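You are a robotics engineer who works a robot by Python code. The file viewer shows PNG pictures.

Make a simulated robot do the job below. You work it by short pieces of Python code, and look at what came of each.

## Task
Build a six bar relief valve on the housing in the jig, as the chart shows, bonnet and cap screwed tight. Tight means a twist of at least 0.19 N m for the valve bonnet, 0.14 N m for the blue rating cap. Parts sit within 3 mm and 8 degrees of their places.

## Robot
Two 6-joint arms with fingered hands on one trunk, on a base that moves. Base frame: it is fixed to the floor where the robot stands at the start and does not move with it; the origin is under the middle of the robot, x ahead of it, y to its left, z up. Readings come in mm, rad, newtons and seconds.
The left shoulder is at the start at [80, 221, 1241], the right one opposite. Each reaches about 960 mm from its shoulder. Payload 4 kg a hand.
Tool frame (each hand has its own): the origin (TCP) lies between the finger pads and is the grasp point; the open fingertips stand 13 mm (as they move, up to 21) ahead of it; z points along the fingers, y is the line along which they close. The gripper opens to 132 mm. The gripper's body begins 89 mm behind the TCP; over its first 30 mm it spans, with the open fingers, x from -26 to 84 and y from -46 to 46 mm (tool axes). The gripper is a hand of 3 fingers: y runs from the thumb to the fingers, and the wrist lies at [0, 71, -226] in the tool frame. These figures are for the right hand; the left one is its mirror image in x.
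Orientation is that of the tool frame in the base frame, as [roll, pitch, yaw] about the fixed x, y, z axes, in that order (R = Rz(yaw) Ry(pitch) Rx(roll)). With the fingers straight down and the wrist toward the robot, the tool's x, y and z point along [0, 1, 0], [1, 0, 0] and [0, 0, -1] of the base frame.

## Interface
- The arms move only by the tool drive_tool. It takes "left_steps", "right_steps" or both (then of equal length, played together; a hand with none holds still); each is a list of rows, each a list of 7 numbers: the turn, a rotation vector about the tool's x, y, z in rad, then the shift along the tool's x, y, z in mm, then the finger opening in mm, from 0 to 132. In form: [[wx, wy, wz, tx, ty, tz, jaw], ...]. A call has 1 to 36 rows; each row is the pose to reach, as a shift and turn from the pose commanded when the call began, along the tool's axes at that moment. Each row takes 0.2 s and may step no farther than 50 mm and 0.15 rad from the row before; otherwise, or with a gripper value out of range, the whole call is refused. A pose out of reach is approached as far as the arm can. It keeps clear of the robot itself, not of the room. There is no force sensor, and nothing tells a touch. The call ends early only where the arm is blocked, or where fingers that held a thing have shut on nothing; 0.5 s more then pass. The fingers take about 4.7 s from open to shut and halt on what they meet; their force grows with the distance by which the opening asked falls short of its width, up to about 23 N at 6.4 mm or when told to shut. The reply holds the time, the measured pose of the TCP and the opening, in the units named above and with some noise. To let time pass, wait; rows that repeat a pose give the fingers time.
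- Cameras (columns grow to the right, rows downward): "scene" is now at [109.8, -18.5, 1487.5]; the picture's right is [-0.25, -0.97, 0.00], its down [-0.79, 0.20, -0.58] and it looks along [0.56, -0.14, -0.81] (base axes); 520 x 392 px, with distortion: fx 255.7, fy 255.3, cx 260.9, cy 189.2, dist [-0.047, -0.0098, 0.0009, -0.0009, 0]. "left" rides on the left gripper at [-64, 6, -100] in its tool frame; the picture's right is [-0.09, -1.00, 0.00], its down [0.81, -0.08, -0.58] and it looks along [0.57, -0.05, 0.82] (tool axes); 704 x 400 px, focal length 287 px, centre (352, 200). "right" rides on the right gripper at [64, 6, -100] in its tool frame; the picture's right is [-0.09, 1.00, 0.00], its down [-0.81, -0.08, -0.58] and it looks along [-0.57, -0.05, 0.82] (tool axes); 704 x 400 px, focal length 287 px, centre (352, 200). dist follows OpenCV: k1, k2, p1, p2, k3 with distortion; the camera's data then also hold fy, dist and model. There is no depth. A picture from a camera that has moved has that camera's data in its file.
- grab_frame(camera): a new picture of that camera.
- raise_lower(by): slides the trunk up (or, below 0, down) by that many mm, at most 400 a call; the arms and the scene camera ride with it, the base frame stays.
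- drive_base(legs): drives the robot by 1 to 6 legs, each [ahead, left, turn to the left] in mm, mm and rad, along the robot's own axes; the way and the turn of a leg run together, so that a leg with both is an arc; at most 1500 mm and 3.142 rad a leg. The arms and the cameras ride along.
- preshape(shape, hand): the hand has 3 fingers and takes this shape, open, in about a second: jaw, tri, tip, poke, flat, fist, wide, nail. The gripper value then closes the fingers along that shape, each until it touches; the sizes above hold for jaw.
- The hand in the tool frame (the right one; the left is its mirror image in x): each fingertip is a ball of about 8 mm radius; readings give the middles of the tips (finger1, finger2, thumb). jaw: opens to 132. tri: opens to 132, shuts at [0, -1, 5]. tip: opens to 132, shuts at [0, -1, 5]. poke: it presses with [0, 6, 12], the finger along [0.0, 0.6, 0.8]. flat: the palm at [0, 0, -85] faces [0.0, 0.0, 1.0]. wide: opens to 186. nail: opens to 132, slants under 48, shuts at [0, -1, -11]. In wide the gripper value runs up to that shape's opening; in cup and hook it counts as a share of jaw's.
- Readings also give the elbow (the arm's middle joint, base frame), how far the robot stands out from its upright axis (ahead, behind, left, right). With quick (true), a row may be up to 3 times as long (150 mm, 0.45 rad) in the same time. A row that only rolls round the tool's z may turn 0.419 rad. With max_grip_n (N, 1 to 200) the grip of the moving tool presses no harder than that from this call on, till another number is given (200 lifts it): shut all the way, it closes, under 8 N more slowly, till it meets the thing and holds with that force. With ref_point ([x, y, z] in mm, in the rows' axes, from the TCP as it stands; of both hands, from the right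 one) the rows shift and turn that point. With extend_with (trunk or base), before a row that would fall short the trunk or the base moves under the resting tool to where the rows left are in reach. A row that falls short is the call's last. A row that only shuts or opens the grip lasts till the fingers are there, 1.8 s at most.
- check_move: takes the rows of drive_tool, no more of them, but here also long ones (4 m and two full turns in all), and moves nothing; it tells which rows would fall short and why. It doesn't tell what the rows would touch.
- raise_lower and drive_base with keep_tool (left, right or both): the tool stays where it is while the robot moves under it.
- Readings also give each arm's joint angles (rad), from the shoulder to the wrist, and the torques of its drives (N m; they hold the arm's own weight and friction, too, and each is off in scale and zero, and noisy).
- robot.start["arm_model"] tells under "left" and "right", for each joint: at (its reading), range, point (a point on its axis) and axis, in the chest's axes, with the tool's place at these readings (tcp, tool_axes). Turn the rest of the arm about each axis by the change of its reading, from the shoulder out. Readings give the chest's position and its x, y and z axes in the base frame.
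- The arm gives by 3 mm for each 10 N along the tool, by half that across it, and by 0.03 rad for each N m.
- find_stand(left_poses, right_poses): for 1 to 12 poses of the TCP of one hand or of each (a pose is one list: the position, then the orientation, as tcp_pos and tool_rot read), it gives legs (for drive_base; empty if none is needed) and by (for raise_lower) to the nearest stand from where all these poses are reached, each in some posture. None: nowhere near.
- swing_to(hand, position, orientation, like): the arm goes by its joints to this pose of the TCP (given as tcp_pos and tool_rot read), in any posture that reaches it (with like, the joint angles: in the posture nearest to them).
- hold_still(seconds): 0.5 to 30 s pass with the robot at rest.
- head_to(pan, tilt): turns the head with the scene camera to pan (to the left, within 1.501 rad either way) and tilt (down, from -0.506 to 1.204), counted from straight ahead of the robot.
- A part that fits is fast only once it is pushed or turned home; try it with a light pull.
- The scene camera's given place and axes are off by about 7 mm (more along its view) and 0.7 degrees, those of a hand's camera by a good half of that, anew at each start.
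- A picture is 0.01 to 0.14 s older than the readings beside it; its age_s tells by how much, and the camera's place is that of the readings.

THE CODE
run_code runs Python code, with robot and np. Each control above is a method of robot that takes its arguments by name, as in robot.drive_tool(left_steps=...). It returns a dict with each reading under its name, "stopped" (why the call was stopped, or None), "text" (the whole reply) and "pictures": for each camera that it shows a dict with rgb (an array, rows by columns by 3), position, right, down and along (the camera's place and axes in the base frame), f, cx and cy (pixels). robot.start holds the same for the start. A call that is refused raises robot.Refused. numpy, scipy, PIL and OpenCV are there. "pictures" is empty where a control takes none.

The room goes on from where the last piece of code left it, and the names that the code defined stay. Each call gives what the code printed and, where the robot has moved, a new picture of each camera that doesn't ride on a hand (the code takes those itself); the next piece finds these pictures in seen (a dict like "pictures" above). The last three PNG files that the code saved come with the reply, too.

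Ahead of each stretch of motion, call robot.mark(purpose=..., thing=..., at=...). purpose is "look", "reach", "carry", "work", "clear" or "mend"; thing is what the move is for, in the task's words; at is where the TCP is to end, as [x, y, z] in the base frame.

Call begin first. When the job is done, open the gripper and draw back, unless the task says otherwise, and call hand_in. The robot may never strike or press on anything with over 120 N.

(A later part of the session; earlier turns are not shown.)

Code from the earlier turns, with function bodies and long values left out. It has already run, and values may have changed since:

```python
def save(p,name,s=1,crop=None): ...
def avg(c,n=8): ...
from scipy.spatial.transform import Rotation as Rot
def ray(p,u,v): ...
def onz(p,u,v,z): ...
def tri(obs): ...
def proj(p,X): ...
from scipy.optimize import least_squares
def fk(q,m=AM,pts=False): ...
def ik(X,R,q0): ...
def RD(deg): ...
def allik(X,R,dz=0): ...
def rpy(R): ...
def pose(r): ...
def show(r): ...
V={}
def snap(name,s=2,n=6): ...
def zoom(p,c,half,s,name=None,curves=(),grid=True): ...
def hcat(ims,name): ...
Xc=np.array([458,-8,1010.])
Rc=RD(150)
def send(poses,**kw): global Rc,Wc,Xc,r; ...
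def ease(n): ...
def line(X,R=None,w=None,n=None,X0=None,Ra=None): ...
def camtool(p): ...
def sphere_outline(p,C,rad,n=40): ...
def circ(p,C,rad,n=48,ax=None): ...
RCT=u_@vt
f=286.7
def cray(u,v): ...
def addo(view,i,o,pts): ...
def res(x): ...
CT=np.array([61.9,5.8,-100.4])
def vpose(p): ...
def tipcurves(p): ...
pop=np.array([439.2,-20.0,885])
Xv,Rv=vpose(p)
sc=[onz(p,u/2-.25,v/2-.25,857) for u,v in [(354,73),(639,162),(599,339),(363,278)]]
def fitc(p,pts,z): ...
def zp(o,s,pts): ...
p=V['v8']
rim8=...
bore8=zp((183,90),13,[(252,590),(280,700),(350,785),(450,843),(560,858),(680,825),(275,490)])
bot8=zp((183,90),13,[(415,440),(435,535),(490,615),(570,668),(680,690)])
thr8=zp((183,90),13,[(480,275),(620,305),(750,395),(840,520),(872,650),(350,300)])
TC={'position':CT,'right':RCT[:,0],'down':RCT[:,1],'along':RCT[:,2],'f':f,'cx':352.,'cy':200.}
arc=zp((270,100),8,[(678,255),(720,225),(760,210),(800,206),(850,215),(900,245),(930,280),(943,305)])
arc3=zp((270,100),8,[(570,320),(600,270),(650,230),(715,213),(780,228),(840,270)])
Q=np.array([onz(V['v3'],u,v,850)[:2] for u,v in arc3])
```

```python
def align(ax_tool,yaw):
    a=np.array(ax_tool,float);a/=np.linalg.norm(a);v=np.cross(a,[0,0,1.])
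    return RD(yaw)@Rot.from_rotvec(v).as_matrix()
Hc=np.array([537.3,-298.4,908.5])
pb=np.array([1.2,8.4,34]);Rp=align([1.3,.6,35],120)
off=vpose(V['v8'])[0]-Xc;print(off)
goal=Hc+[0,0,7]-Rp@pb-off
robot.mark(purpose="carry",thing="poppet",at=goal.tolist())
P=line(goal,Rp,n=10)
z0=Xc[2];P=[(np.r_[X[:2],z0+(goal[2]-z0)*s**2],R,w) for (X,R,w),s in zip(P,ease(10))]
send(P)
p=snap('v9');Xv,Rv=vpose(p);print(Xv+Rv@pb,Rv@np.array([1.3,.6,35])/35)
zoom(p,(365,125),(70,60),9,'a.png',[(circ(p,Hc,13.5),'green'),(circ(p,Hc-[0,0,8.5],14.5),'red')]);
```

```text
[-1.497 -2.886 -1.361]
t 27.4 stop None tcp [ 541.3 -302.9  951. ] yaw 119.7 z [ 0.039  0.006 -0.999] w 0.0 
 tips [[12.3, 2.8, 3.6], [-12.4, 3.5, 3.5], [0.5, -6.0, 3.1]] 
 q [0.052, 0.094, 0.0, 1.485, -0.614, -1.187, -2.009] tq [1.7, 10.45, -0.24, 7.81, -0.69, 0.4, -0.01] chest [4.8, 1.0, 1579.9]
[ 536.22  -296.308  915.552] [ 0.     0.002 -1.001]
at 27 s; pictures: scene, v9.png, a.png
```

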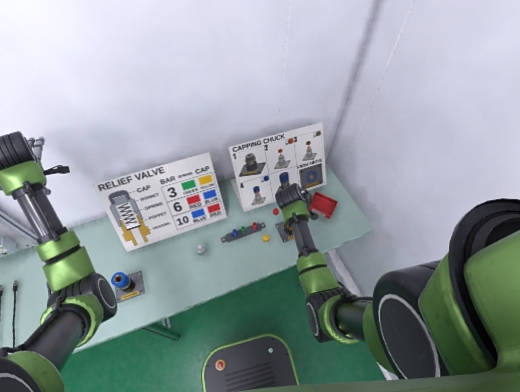

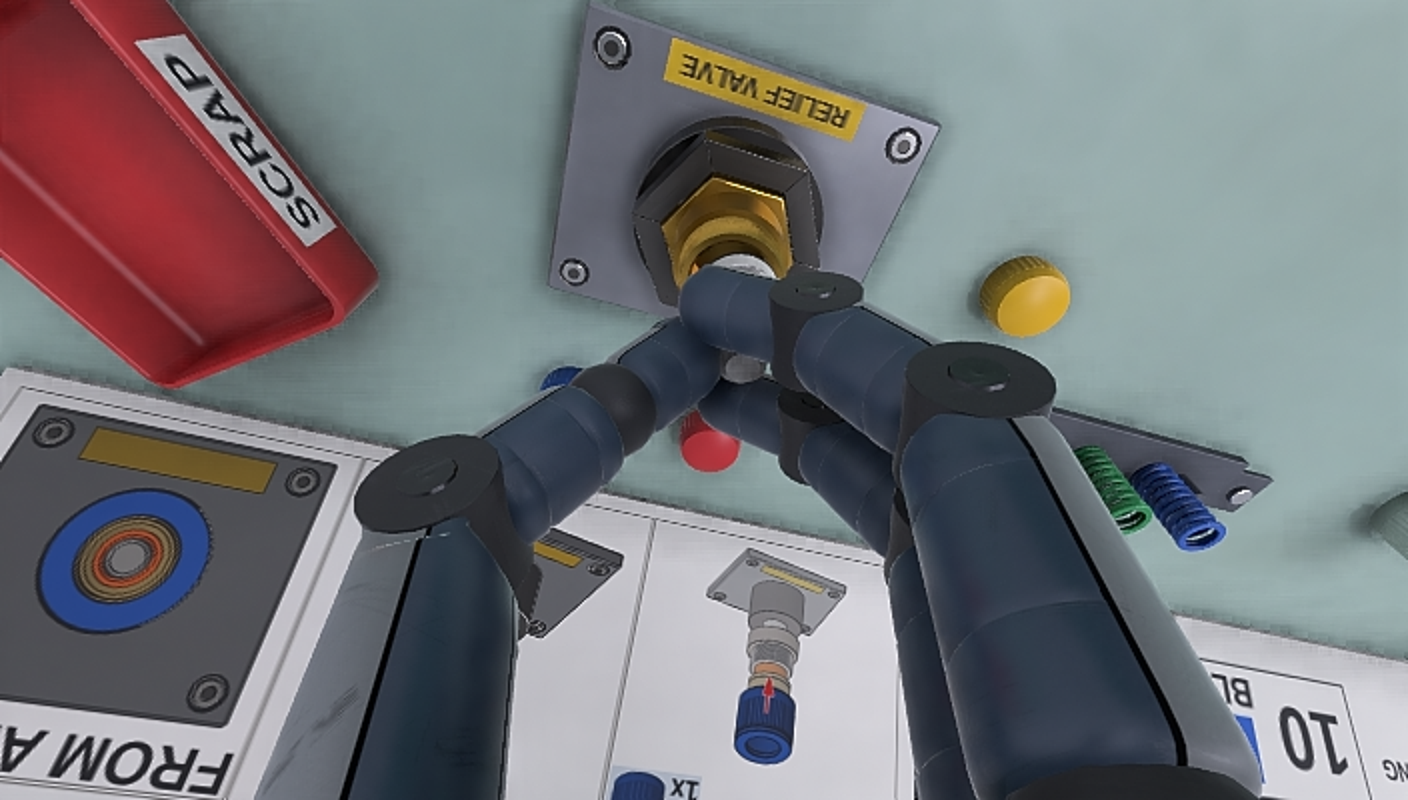

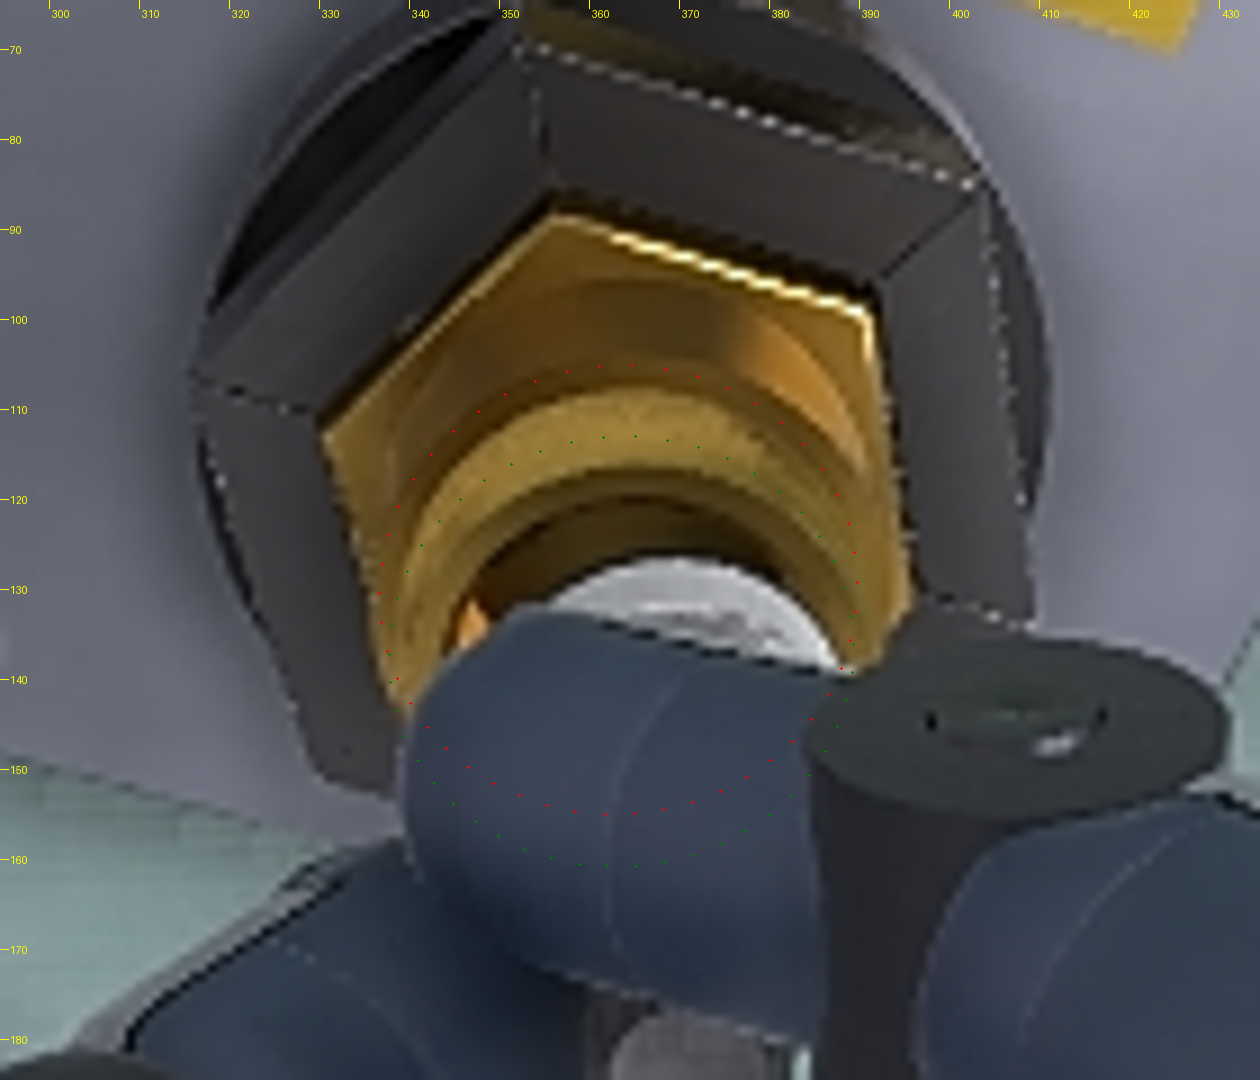

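```python
from scipy.ndimage import map_coordinates
def rect(p,C,half,res=.2):
    g=np.arange(-half,half+1e-6,res);xx,yy=np.meshgrid(g,g)
    uv=proj(p,np.c_[C[0]+xx.ravel(),C[1]+yy.ravel(),np.full(xx.size,C[2])])
    return map_coordinates(p['rgb'].astype(float).mean(2),[uv[:,1],uv[:,0]],order=1).reshape(xx.shape)
def screw(p,uv,z=857):
    G=p['rgb'].astype(float).mean(2);C=onz(p,*uv,z);best=None
    def sc(c):
        def ring(rad):
            q=circ(p,[c[0],c[1],z],rad,32);return np.minimum(map_coordinates(G,[q[:,1],q[:,0]],order=1),130).mean()
        return ring(1.2)+ring(1.6)-ring(2.5)-ring(2.9)
    c=C[:2]
    for st in (.4,.1,.03):
        g=np.arange(-4,5)*st;c=min(([c[0]+a,c[1]+b] for a in g for b in g),key=sc)
    return proj(p,[c[0],c[1],z])[0]
o8=[screw(V['v8'],(u/2-.25,v/2-.25)) for u,v in [(354,73),(639,162),(599,339),(363,278)]]
o9=[screw(V['v9'],(u/2-.25,v/2-.25)) for u,v in [(611,47),(903,146),(574,272)]]
Q8=np.array([onz(V['v8'],*uv,857) for uv in o8]);Q9=np.array([onz(V['v9'],*uv,857) for uv in o9])
print(Q8,Q9,Q9-Q8[[0,1,3]],[np.linalg.norm(Q8[i]-Q8[(i+1)%4]) for i in range(4)],np.linalg.norm(Q9[1:]-Q9[0],axis=1))
p=V['v9']
thr9=zp((295,65),9,[(635,387),(540,405),(460,460),(415,540),(730,402),(810,455),(855,530)])
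rim9=zp((295,65),9,[(635,467),(540,485),(470,530),(730,482),(800,525)])
bore9=zp((295,65),9,[(640,497),(560,510),(490,555),(455,615),(720,510),(780,550)])
print(fitc(p,thr9,900),fitc(p,rim9,908.5),fitc(p,bore9,908))
hx8=zp((183,90),13,[(470,60),(915,180),(1085,568)]);hx9=zp((295,65),9,[(555,210),(872,308),(915,598)])
for z in (884,886):print(np.array([onz(V['v8'],*a,z) for a in hx8]),np.array([onz(p,*b,z)-onz(V['v8'],*a,z) for a,b in zip(hx8,hx9)]))
```

```text
[[ 508.577 -349.137  857.   ]
 [ 495.841 -258.202  857.   ]
 [ 566.718 -248.304  857.   ]
 [ 579.592 -339.168  857.   ]] [[ 509.289 -347.817  857.   ]
 [ 496.421 -256.271  857.   ]
 [ 580.741 -337.76   857.   ]] [[0.712 1.32  0.   ]
 [0.58  1.932 0.   ]
 [1.149 1.408 0.   ]] [np.float64(91.8223828492109), np.float64(71.56506855296998), np.float64(91.77102669194078), np.float64(71.71136664719901)] [92.446 72.157]
(array([ 537.573, -297.186,   14.136]), np.float64(0.12350009225998981)) (array([ 538.849, -296.811,   13.916]), np.float64(0.05500132862930762)) (array([ 538.218, -296.979,   11.422]), np.float64(0.13038946083809222))
[[ 521.54  -310.767  884.   ]
 [ 518.269 -290.493  884.   ]
 [ 533.908 -277.986  884.   ]] [[0.556 1.015 0.   ]
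 [0.916 1.321 0.   ]
 [0.987 0.911 0.   ]]
[[ 520.683 -310.169  886.   ]
 [ 517.448 -290.12   886.   ]
 [ 532.913 -277.752  886.   ]] [[0.891 0.177 0.   ]
 [1.251 0.456 0.   ]
 [1.303 0.037 0.   ]]
at 27 s; pictures: none, as the robot has not moved
```

```python
Hc=np.array([538.4,-297.1,908.5]);an=np.radians(8.0)
SCR=np.array([[Hc[0]+a*np.cos(an)-b*np.sin(an),Hc[1]+a*np.sin(an)+b*np.cos(an),857.6] for a,b in [(-36,-46),(-36,46),(36,46),(36,-46)]])
def moved(p,x):
    q=dict(p);Rr=Rot.from_rotvec(x[3:]).as_matrix();q['position']=p['position']+x[:3]
    for k in('right','down','along'):q[k]=Rr@p[k]
    return q
def localize(p,ids,verbose=True):
    q=p
    for it in range(2):
        obs=np.array([screw(q,proj(q,SCR[i])[0],857.6) for i in ids])
        s=least_squares(lambda x:np.r_[(proj(moved(p,x),SCR[ids])-obs).ravel()/.2,x[:3]/1.0,x[3:]/.001],np.zeros(6),x_scale=[1,1,1,.001,.001,.001])
        q=moved(p,s.x)
    if verbose:print('loc',s.x[:3],s.x[3:]*1000,'res px',s.fun[:2*len(ids)]*.2)
    return q
q=localize(V['v8'],[0,1,2,3]);print(fitc(q,rim8,908.5),fitc(q,bore8,907.5),fitc(q,thr8,900))
q=localize(V['v9'],[0,1,3]);Xv,Rv=vpose(q);cur=Xv+Rv@pb;print(cur)
goal=Xc+(Hc+[0,0,1.5]-cur)
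robot.mark(purpose="carry",thing="poppet",at=goal.tolist())
send(line(goal,n=3))
p=snap('v10');q=localize(p,[0,1,3]);Xv,Rv=vpose(q);cur=Xv+Rv@pb;print(cur-Hc)
zoom(p,(365,125),(70,60),9,'a.png',[(circ(q,Hc,13.5),'green'),(circ(q,Hc-[0,0,8.5],14.5),'red')]);
```

```text
loc [0.367 1.59  1.097] [ 0.425 -0.349  0.239] res px [ 0.043 -0.034 -0.003 -0.127 -0.041  0.182  0.03   0.058]
(array([ 538.479, -296.805,   13.665]), np.float64(0.4139675065657453)) (array([ 538.116, -296.798,   10.631]), np.float64(0.23521940040211398)) (array([ 538.313, -296.926,   14.604]), np.float64(0.11797139423447689))
loc [ 0.028  0.071 -0.215] [-0.082 -0.136  0.159] res px [ 0.063 -0.044 -0.07  -0.053  0.003  0.113]
[ 536.261 -296.239  915.342]
t 28.4 stop None tcp [ 545.2 -303.1  945.9] yaw 119.8 z [ 0.04   0.003 -0.999] w 0.0 
 tips [[12.3, 2.8, 3.6], [-12.4, 3.5, 3.5], [0.5, -6.0, 3.1]] 
 q [0.052, 0.103, 0.0, 1.461, -0.62, -1.173, -1.998] tq [1.51, 10.83, -0.09, 7.96, -0.68, 0.35, -0.03] chest [4.9, 1.1, 1579.9]
loc [0.042 0.027 0.409] [-0.038 -0.161 -0.124] res px [ 0.076 -0.08  -0.054  0.002 -0.034  0.107]
[0.548 0.015 1.868]
at 28 s; pictures: scene, v10.png, a.png
```

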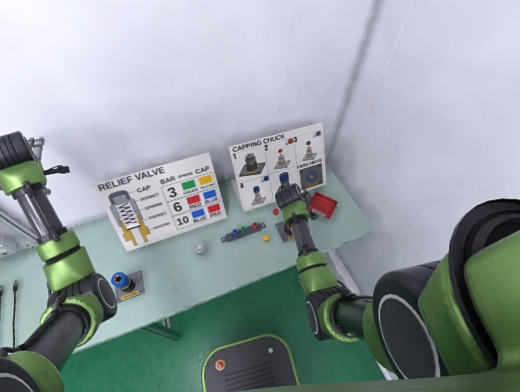

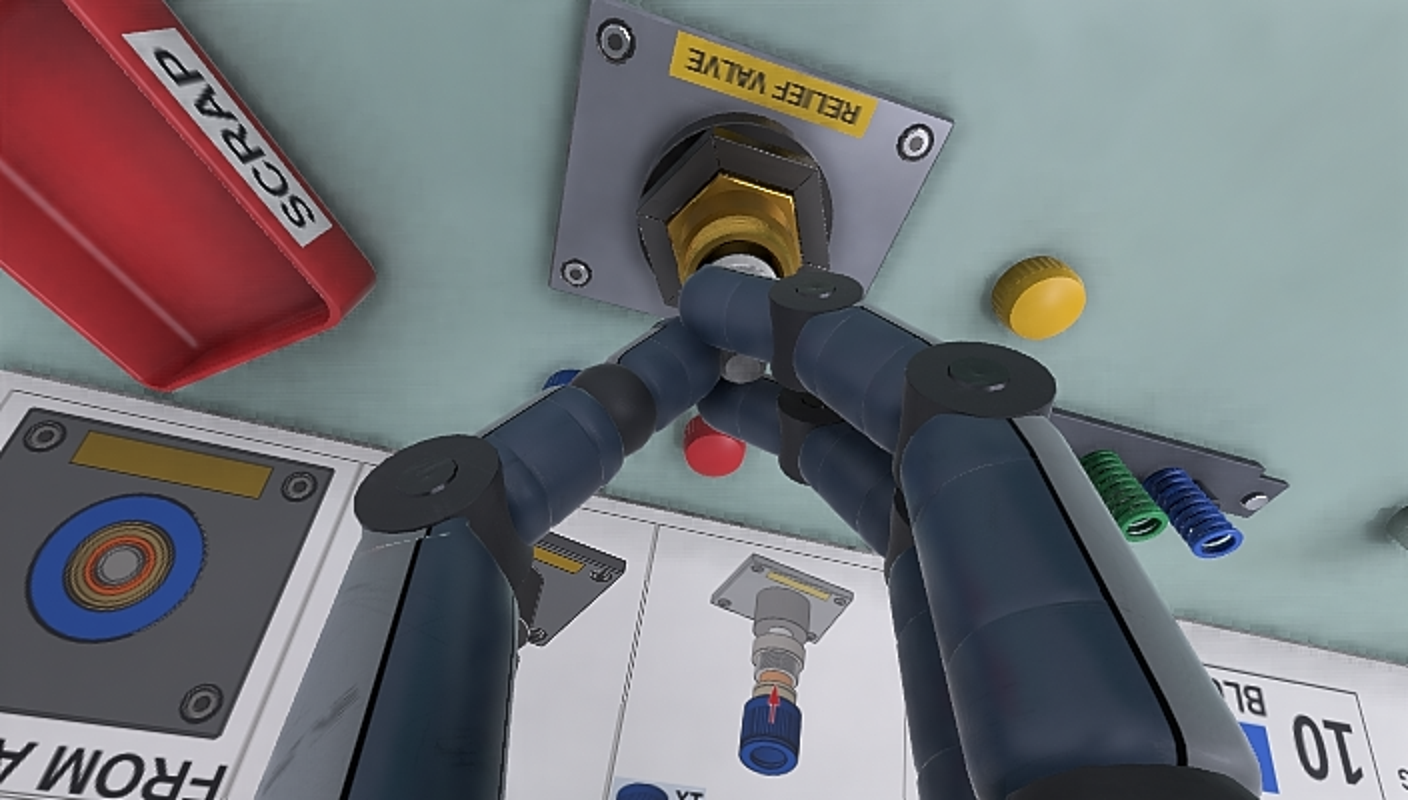

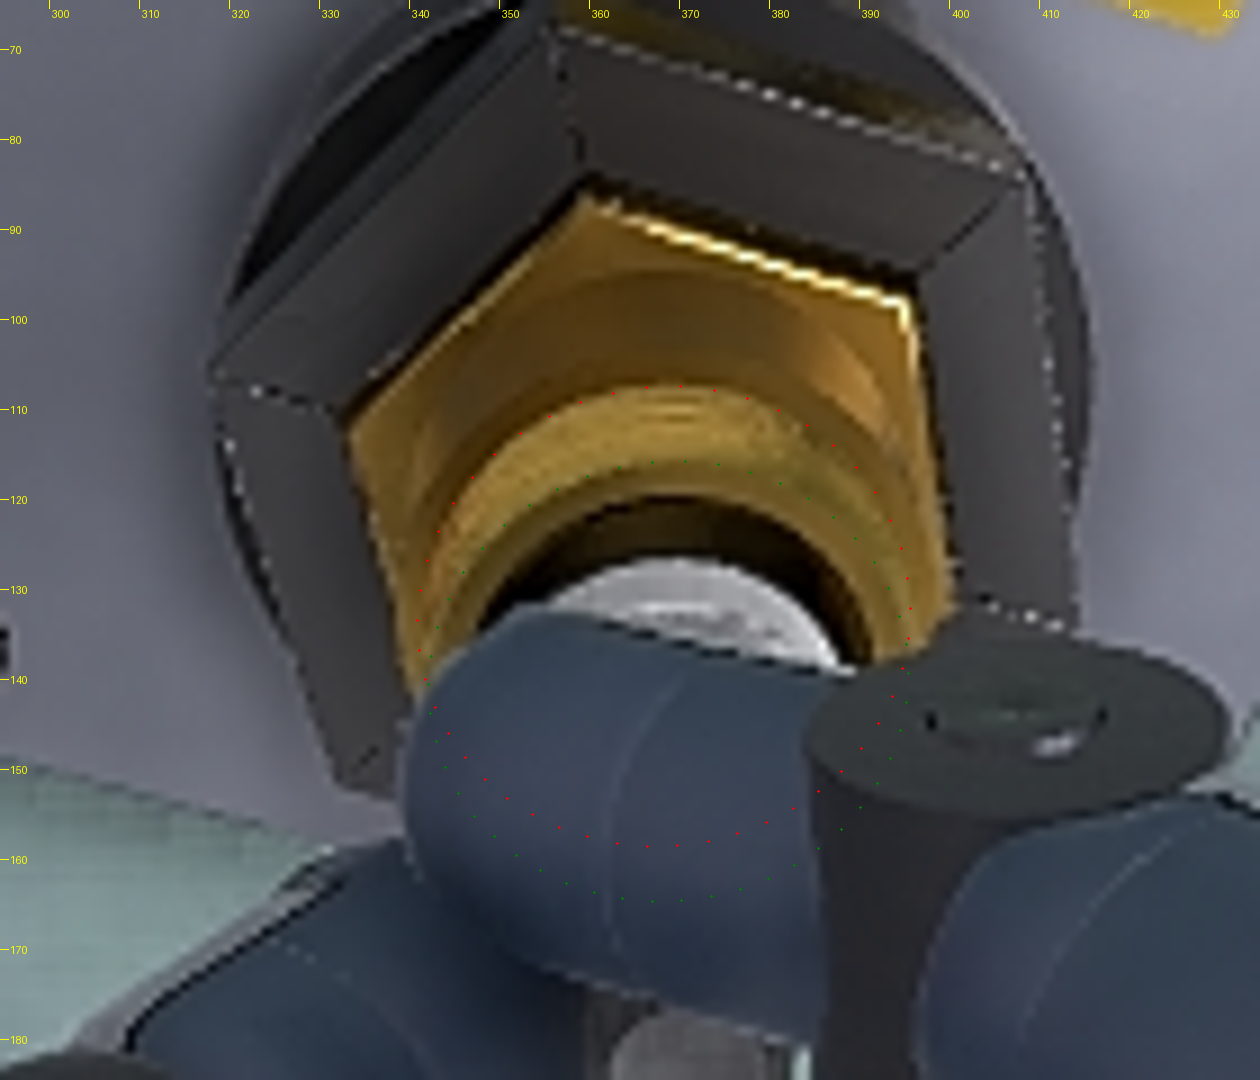

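```python
robot.mark(purpose="carry",thing="poppet",at=(Xc+[-.4,0,-8]).tolist())
send(line(Xc+[-.4,0,-8],n=4))
p=snap('v11');q=localize(p,[0,1,3]);Xv,Rv=vpose(q);cur=Xv+Rv@pb;print(cur-Hc)
zoom(p,(365,140),(70,60),9,'a.png',[(circ(q,Hc,13.5),'green'),(circ(TC,[-.217,7.758,-1],3.5),'red')]);
```

```text
t 29.5 stop None tcp [ 544.5 -304.2  937.4] yaw 119.8 z [ 0.043  0.004 -0.999] w 0.0 
 tips [[12.3, 2.8, 3.6], [-12.4, 3.5, 3.5], [0.5, -6.0, 3.1]] 
 q [0.054, 0.105, 0.0, 1.435, -0.627, -1.152, -1.983] tq [1.95, 10.8, -0.01, 7.55, -0.75, 0.41, 0.08] chest [4.9, 1.0, 1579.9]
loc [-0.545 -0.613  0.517] [-0.224 -0.118  0.185] res px [ 0.082 -0.004 -0.024 -0.102 -0.087  0.115]
[ 0.3   -0.317 -6.341]
at 29 s; pictures: scene, v11.png, a.png
```

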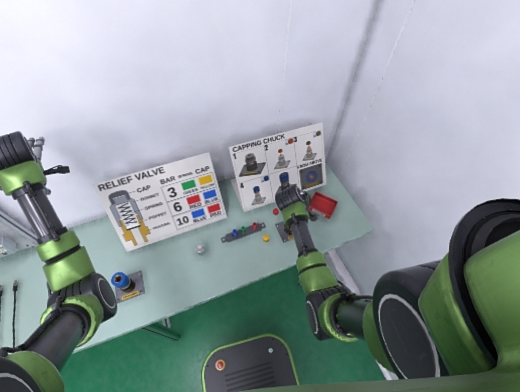

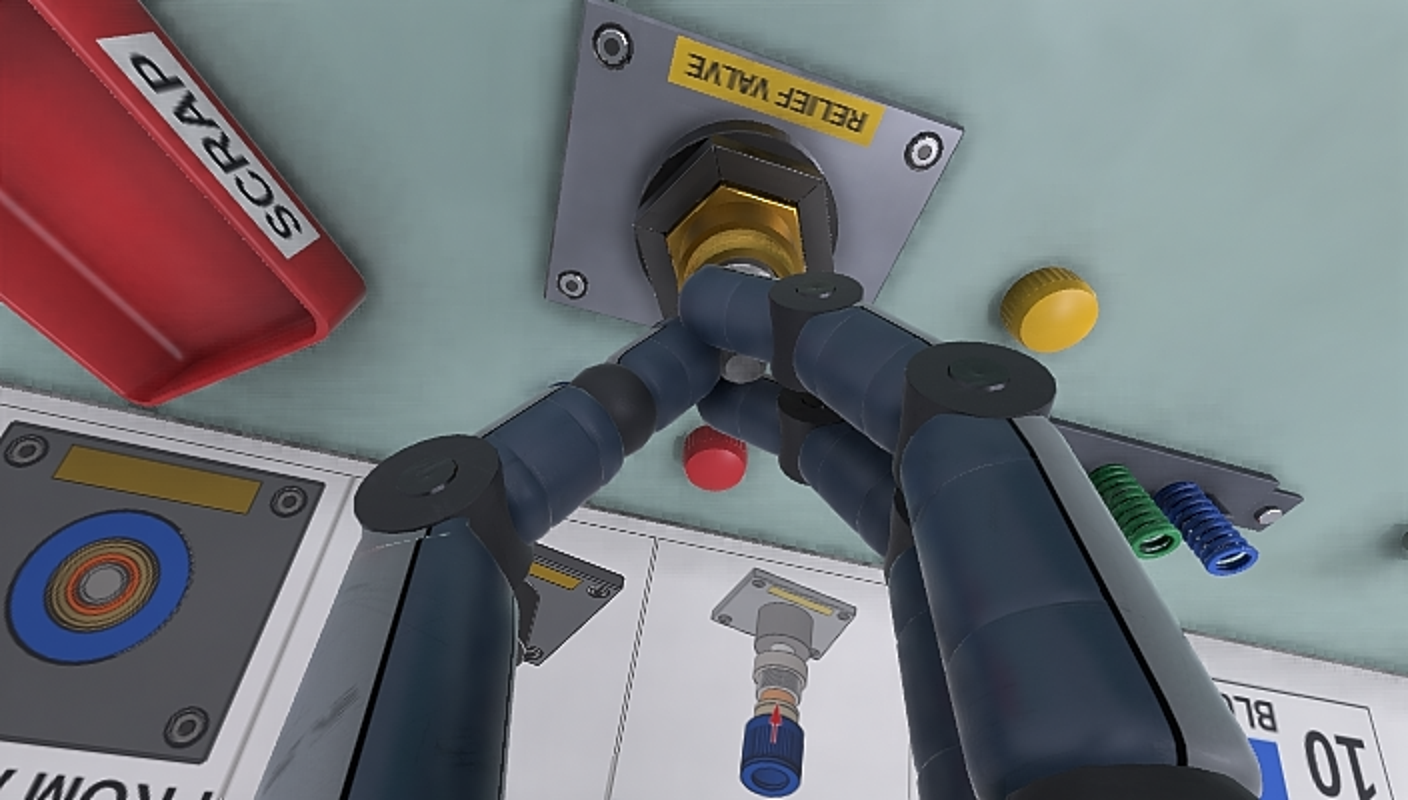

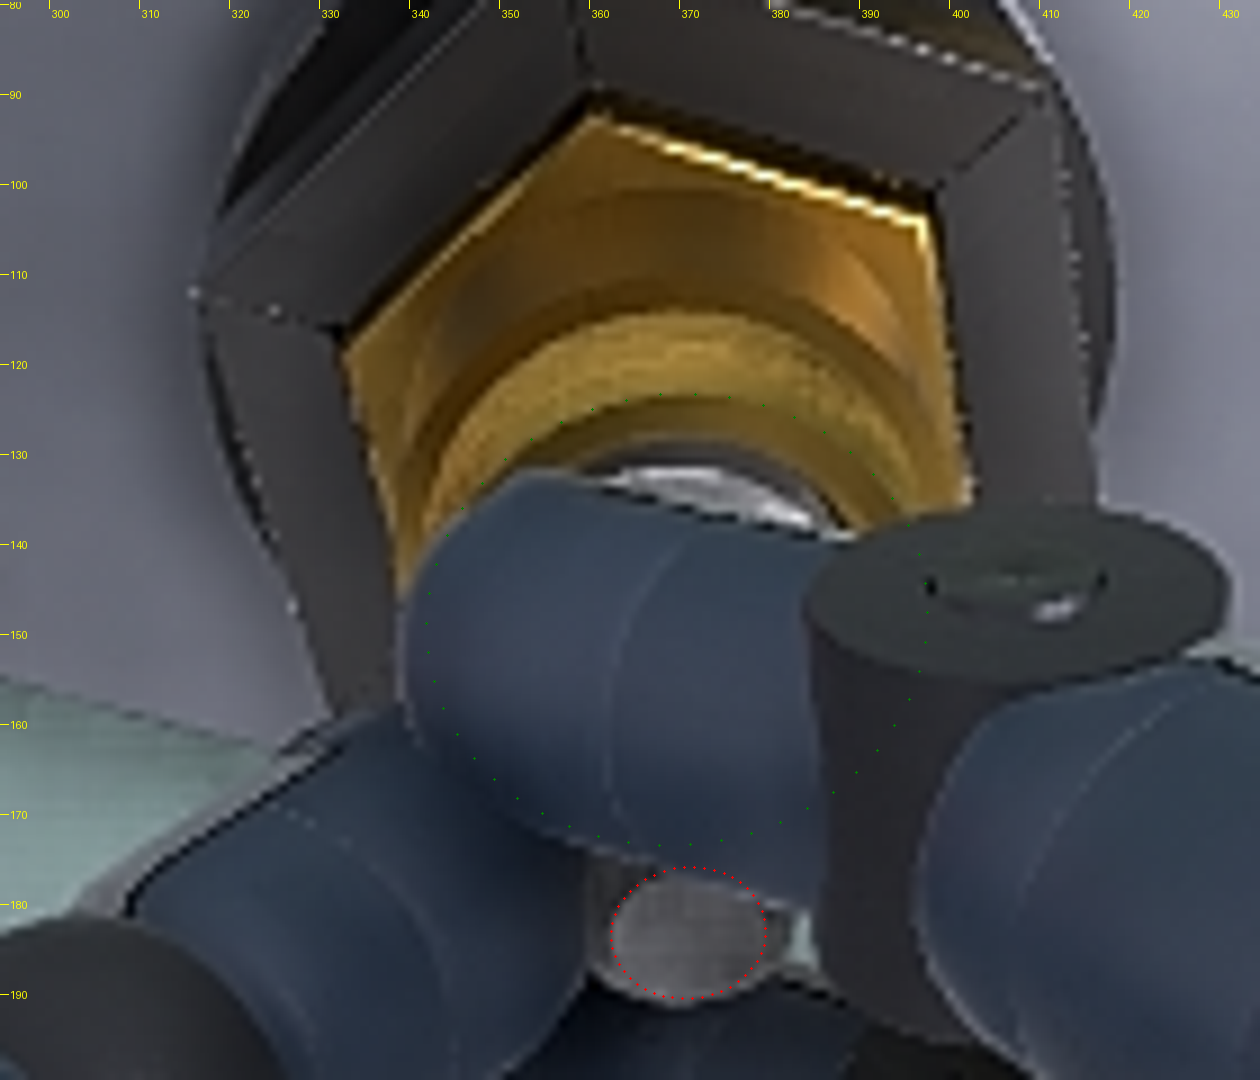

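```python
robot.mark(purpose="carry",thing="poppet",at=(Xc+[-.3,.2,-13]).tolist())
send(line(Xc+[-.3,.2,-13],n=5))
p=snap('v12');q=localize(p,[0,1,3]);Xv,Rv=vpose(q);cur=Xv+Rv@pb;print(cur-Hc)
i1=zoom(p,(365,160),(45,60),8,None,[(circ(q,Hc,13.5),'green'),(circ(TC,[-.217,7.758,-1],3.5),'red')])
robot.mark(purpose="clear",thing="poppet",at=Xc.tolist())
send([(Xc,Rc,5)])
p=snap('v13');q=localize(p,[0,1,3])
i2=zoom(p,(365,160),(45,60),8,None,[(circ(q,Hc,13.5),'green'),(circ(q,Hc+[0,0,15],3.5),'red')])
hcat([i1,i2],'a.png')
```

```text
t 30.8 stop None tcp [ 545.  -302.9  924.2] yaw 119.8 z [ 0.043  0.004 -0.999] w 0.0 
 tips [[12.3, 2.8, 3.6], [-12.4, 3.5, 3.5], [0.5, -6.0, 3.1]] 
 q [0.054, 0.11, 0.0, 1.393, -0.635, -1.122, -1.96] tq [1.21, 10.44, 0.01, 7.5, -0.79, 0.4, 0.02] chest [4.9, 1.0, 1579.9]
loc [-0.647 -0.395  1.251] [-0.089 -0.134 -0.111] res px [ 0.031 -0.157 -0.057  0.037  0.025  0.165]
[ -0.201  -0.515 -18.712]
t 32.0 stop None tcp [ 545.  -303.   924.7] yaw 119.8 z [ 0.043  0.004 -0.999] w 6.5 
 tips [[12.4, 11.4, 4.8], [-11.9, 12.2, 5.3], [0.5, -12.2, 4.4]] 
 q [0.054, 0.11, 0.0, 1.393, -0.635, -1.122, -1.96] tq [1.12, 9.37, 0.31, 7.98, -0.5, 0.3, -0.02] chest [4.8, 1.0, 1580.0]
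loc [-0.605 -0.363  1.158] [-0.224 -0.307  0.096] res px [ 0.137 -0.084 -0.067 -0.092 -0.101  0.22 ]
at 32 s; pictures: scene, v12.png, v13.png, a.png
```

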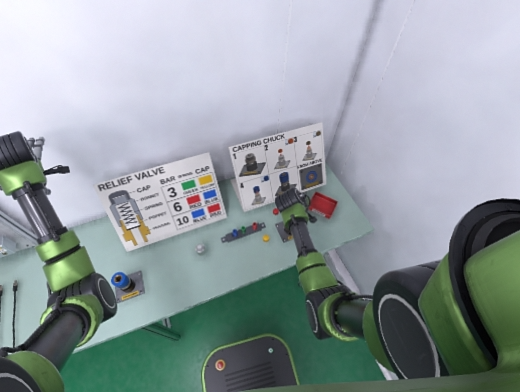

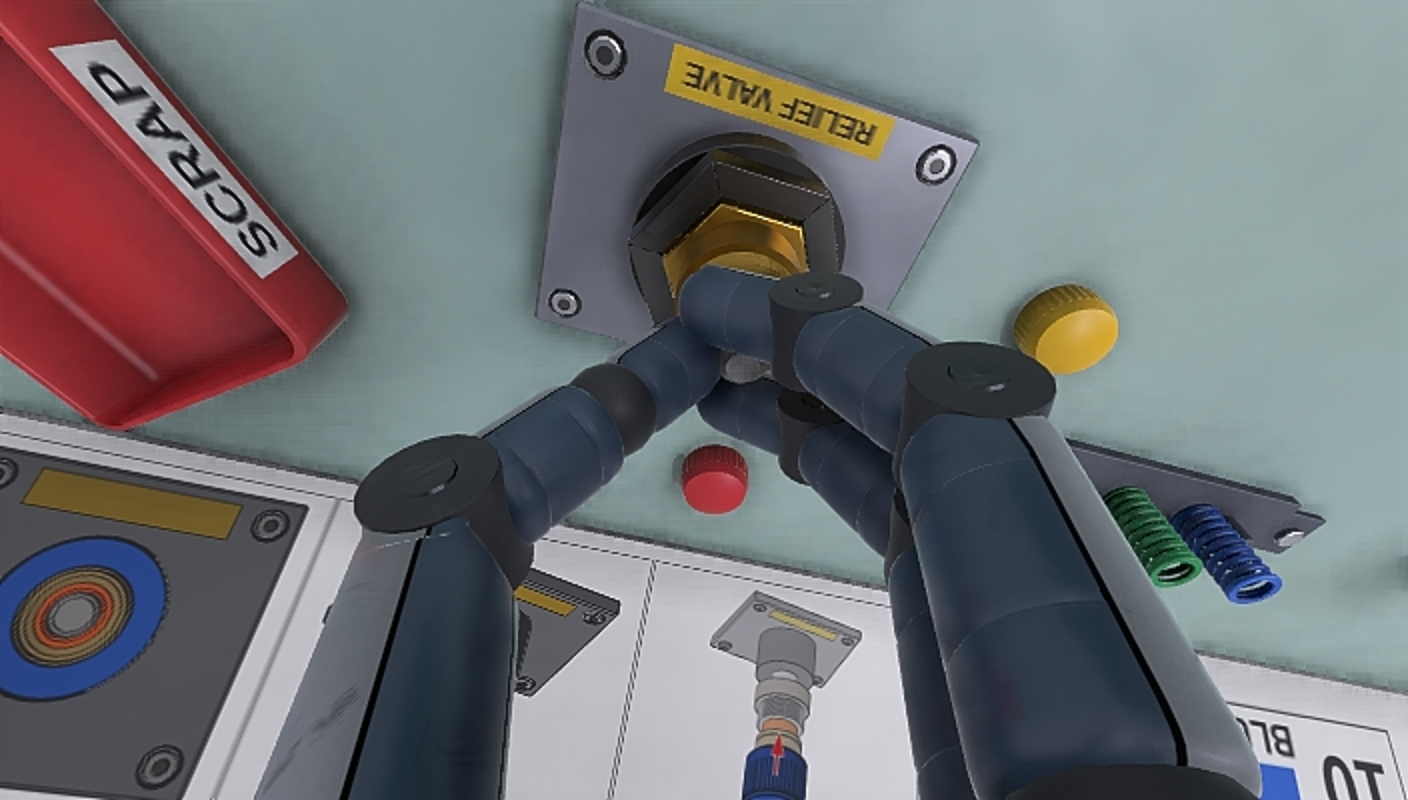

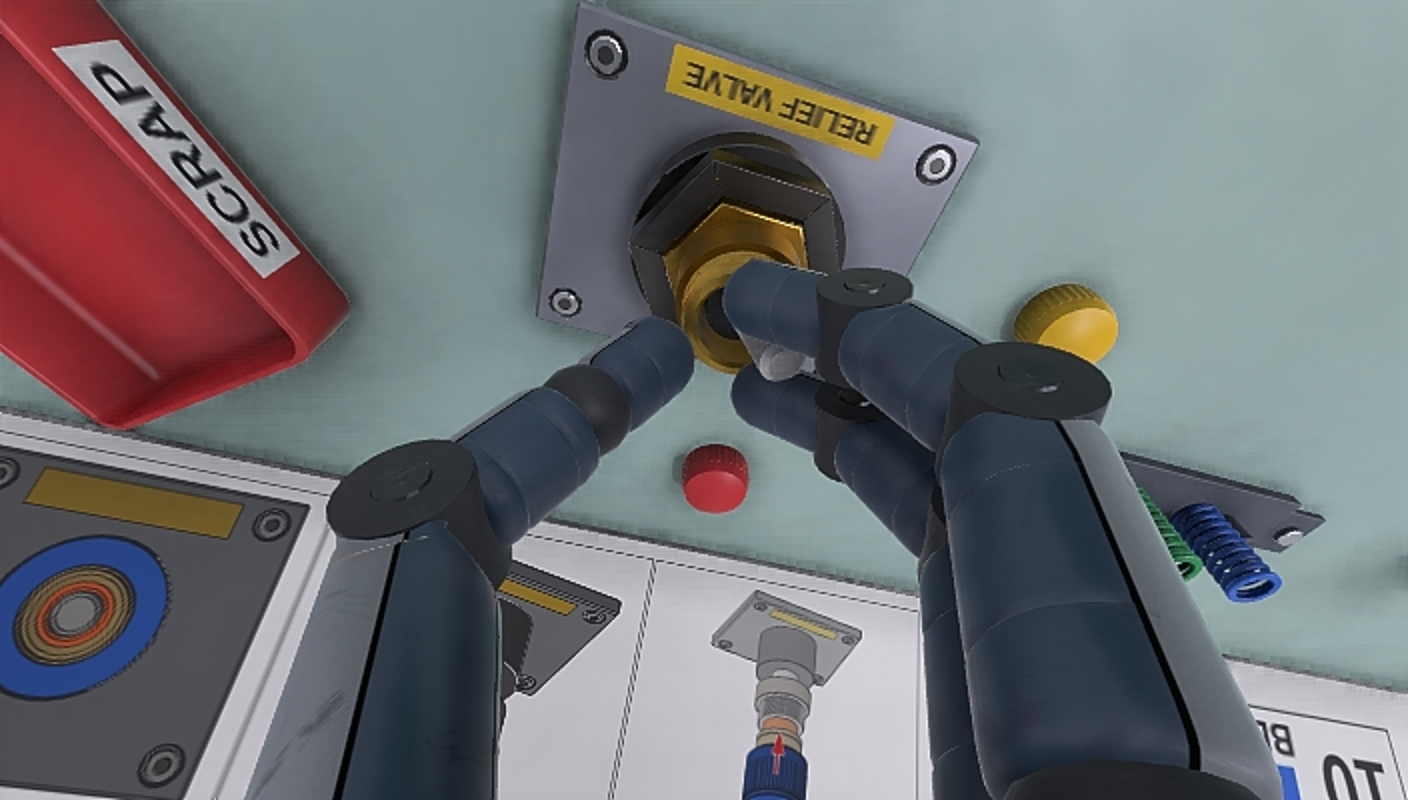

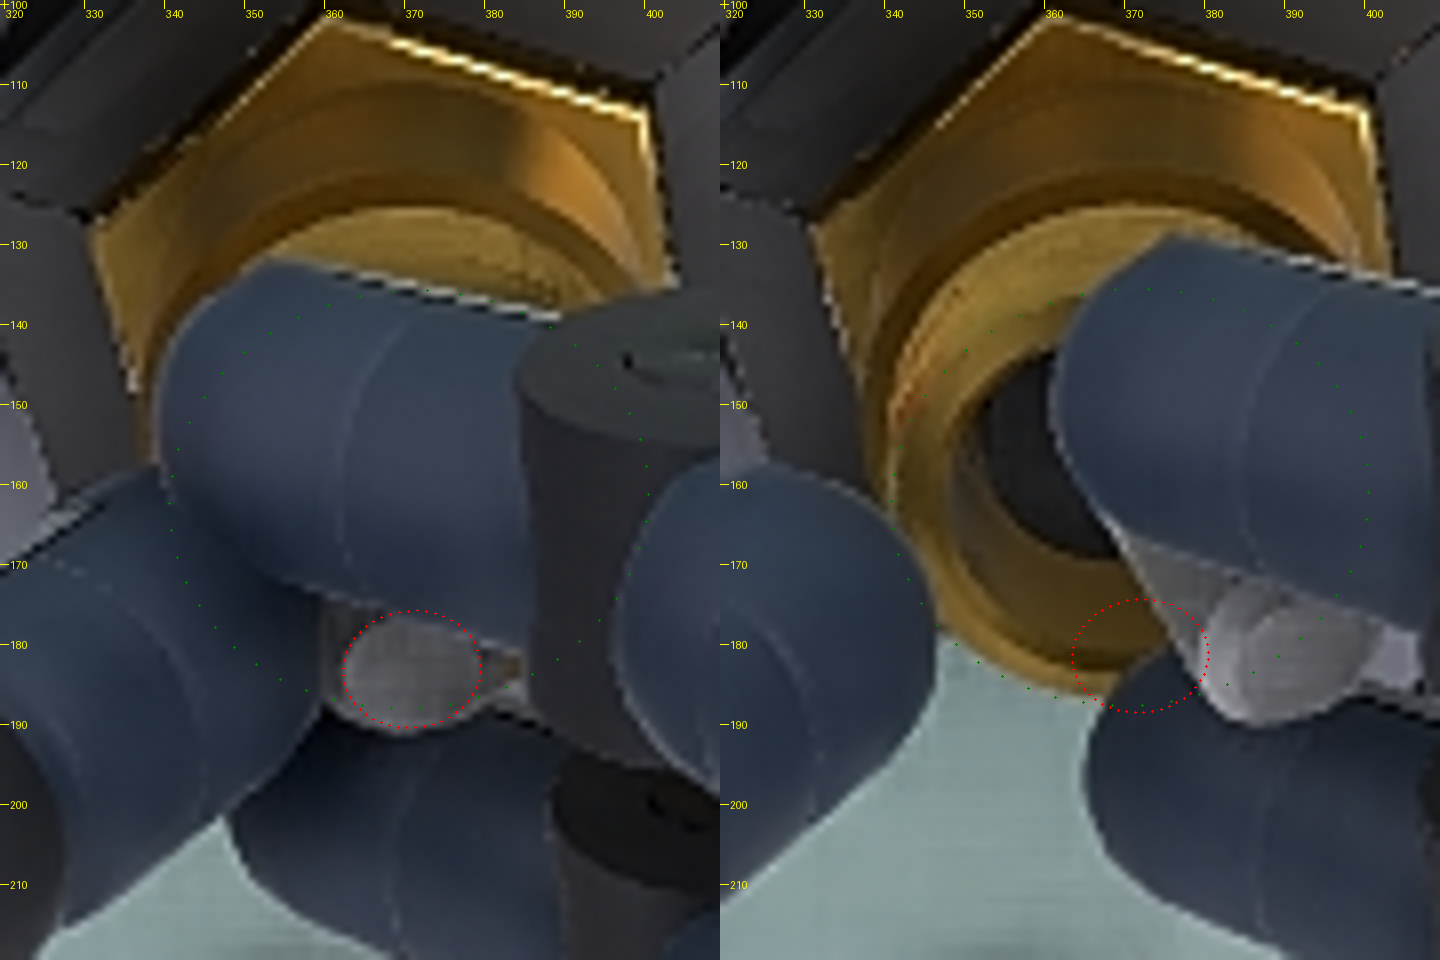

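```python
send([(Xc,Rc,20)])
p=snap('v14');q=localize(p,[0,1,3])
zoom(p,(380,160),(70,60),8,'a.png',[(circ(q,Hc,13.5),'green'),(circ(q,Hc+[0,0,15],3.5),'red')]);
```

```text
t 33.9 stop None tcp [ 544.8 -302.6  924.1] yaw 119.8 z [ 0.039  0.004 -0.999] w 19.6 
 tips [[11.2, 17.2, 5.2], [-12.0, 17.8, 4.7], [0.3, -19.0, 3.5]] 
 q [0.054, 0.11, 0.0, 1.391, -0.635, -1.122, -1.96] tq [0.67, 10.32, 0.13, 7.37, -0.62, 0.43, 0.05] chest [4.6, 1.0, 1579.9]
loc [-0.467 -0.331  0.926] [-0.161 -0.304 -0.258] res px [ 0.133 -0.195 -0.119  0.013 -0.035  0.239]
at 35 s; pictures: scene, v14.png, a.png
```

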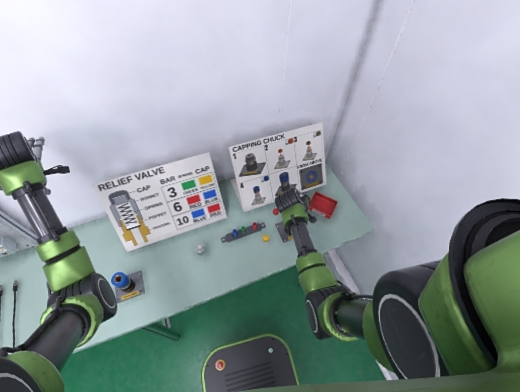

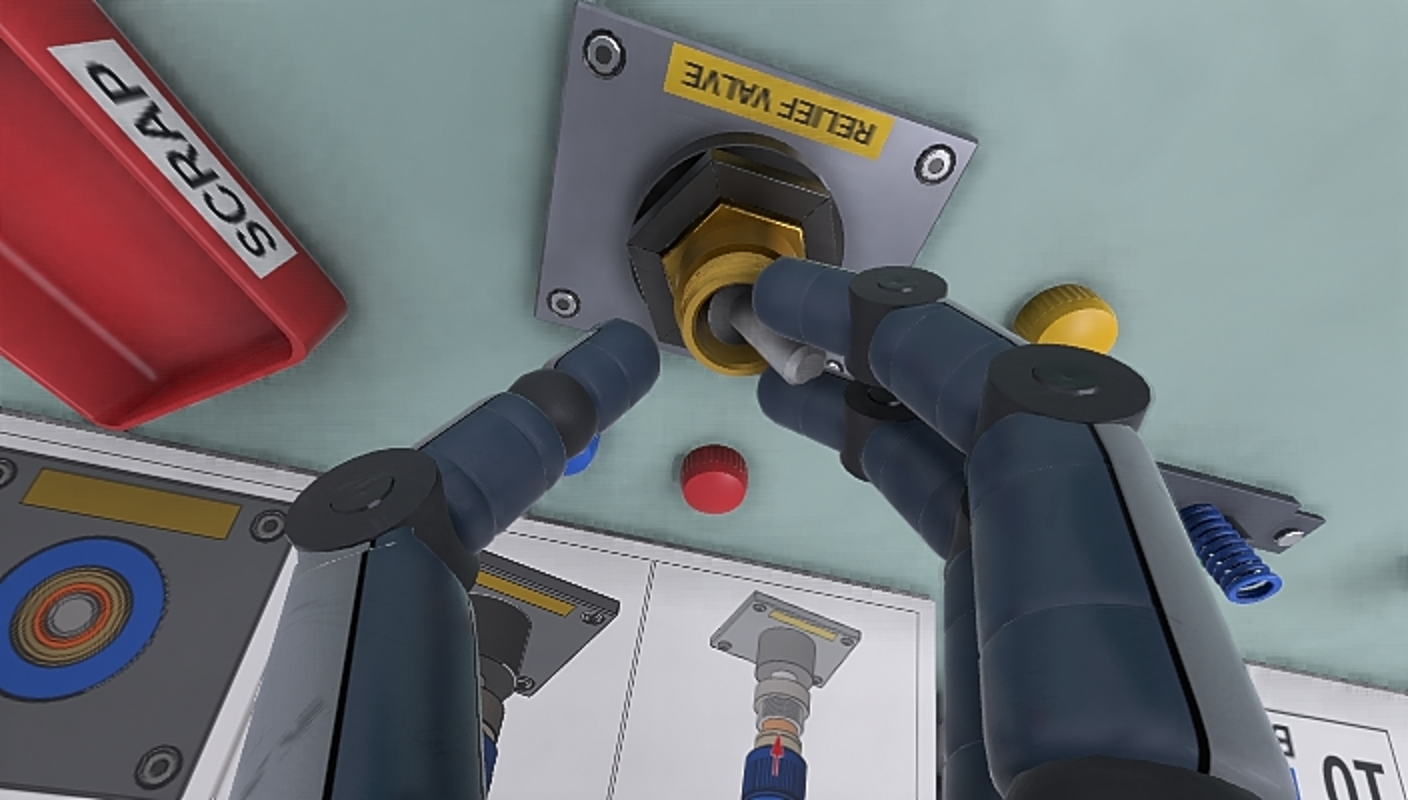

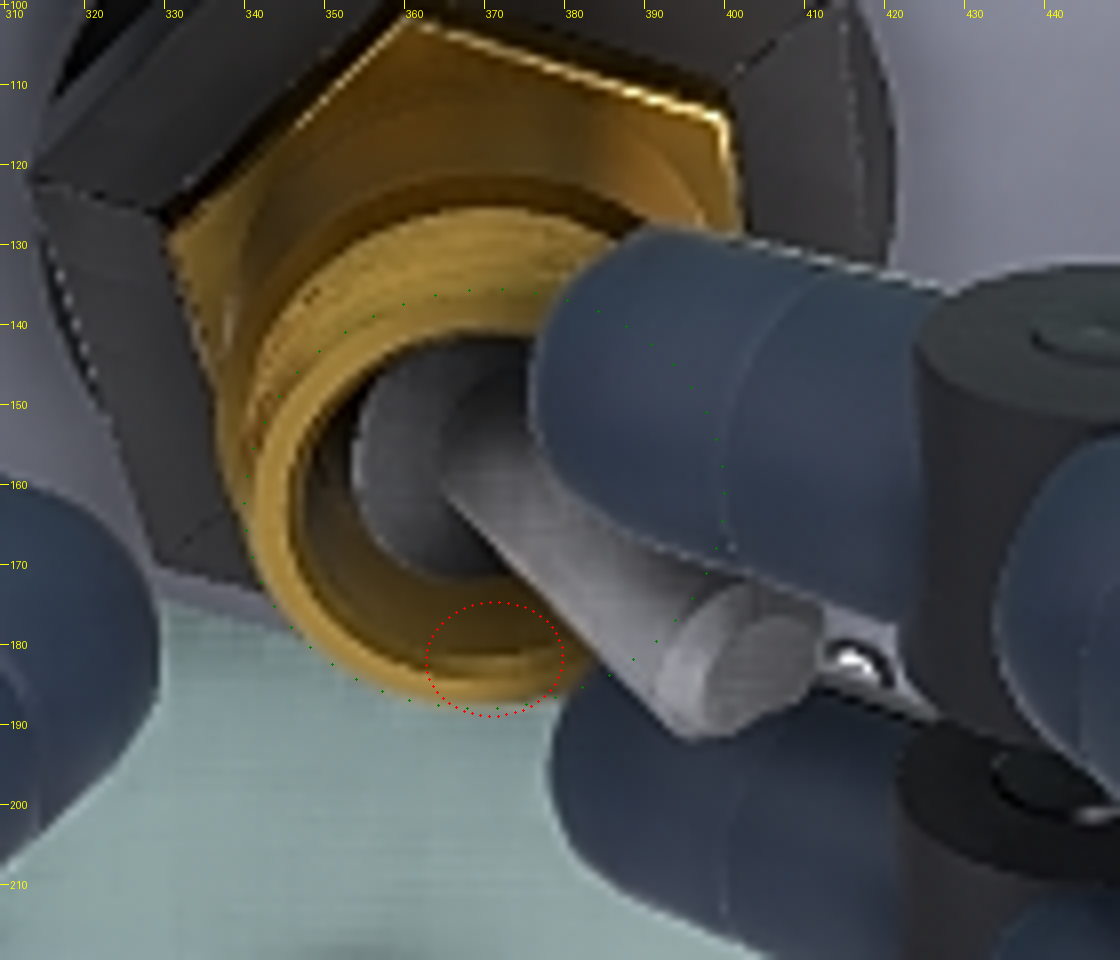

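```python
X=Xc.copy()
send([(X+[0,0,-.7],Rc,26),(X+[0,0,-1.6],Rc,31),(X+[0,0,-2.4],Rc,36),(X+[0,0,-2.8],Rc,40)])
p=snap('v15');q=localize(p,[0,1,3])
zoom(p,(380,160),(70,60),8,'a.png',[(circ(q,Hc,13.5),'green'),(circ(q,Hc+[0,0,15],3.5),'red')]);
```

```text
t 37.0 stop None tcp [ 543.7 -302.8  922.7] yaw 119.8 z [ 0.043  0.004 -0.999] w 38.1 
 tips [[12.0, 28.1, 6.3], [-11.9, 28.0, 5.4], [-0.1, -29.1, 4.0]] 
 q [0.051, 0.11, 0.0, 1.384, -0.639, -1.117, -1.951] tq [1.25, 10.54, 0.25, 7.57, -0.73, 0.31, -0.06] chest [4.9, 1.1, 1579.9]
loc [-1.35  -1.871  1.34 ] [-0.26   0.026 -0.37 ] res px [-0.026 -0.248 -0.077  0.12   0.094  0.163]
at 37 s; pictures: scene, v15.png, a.png
```

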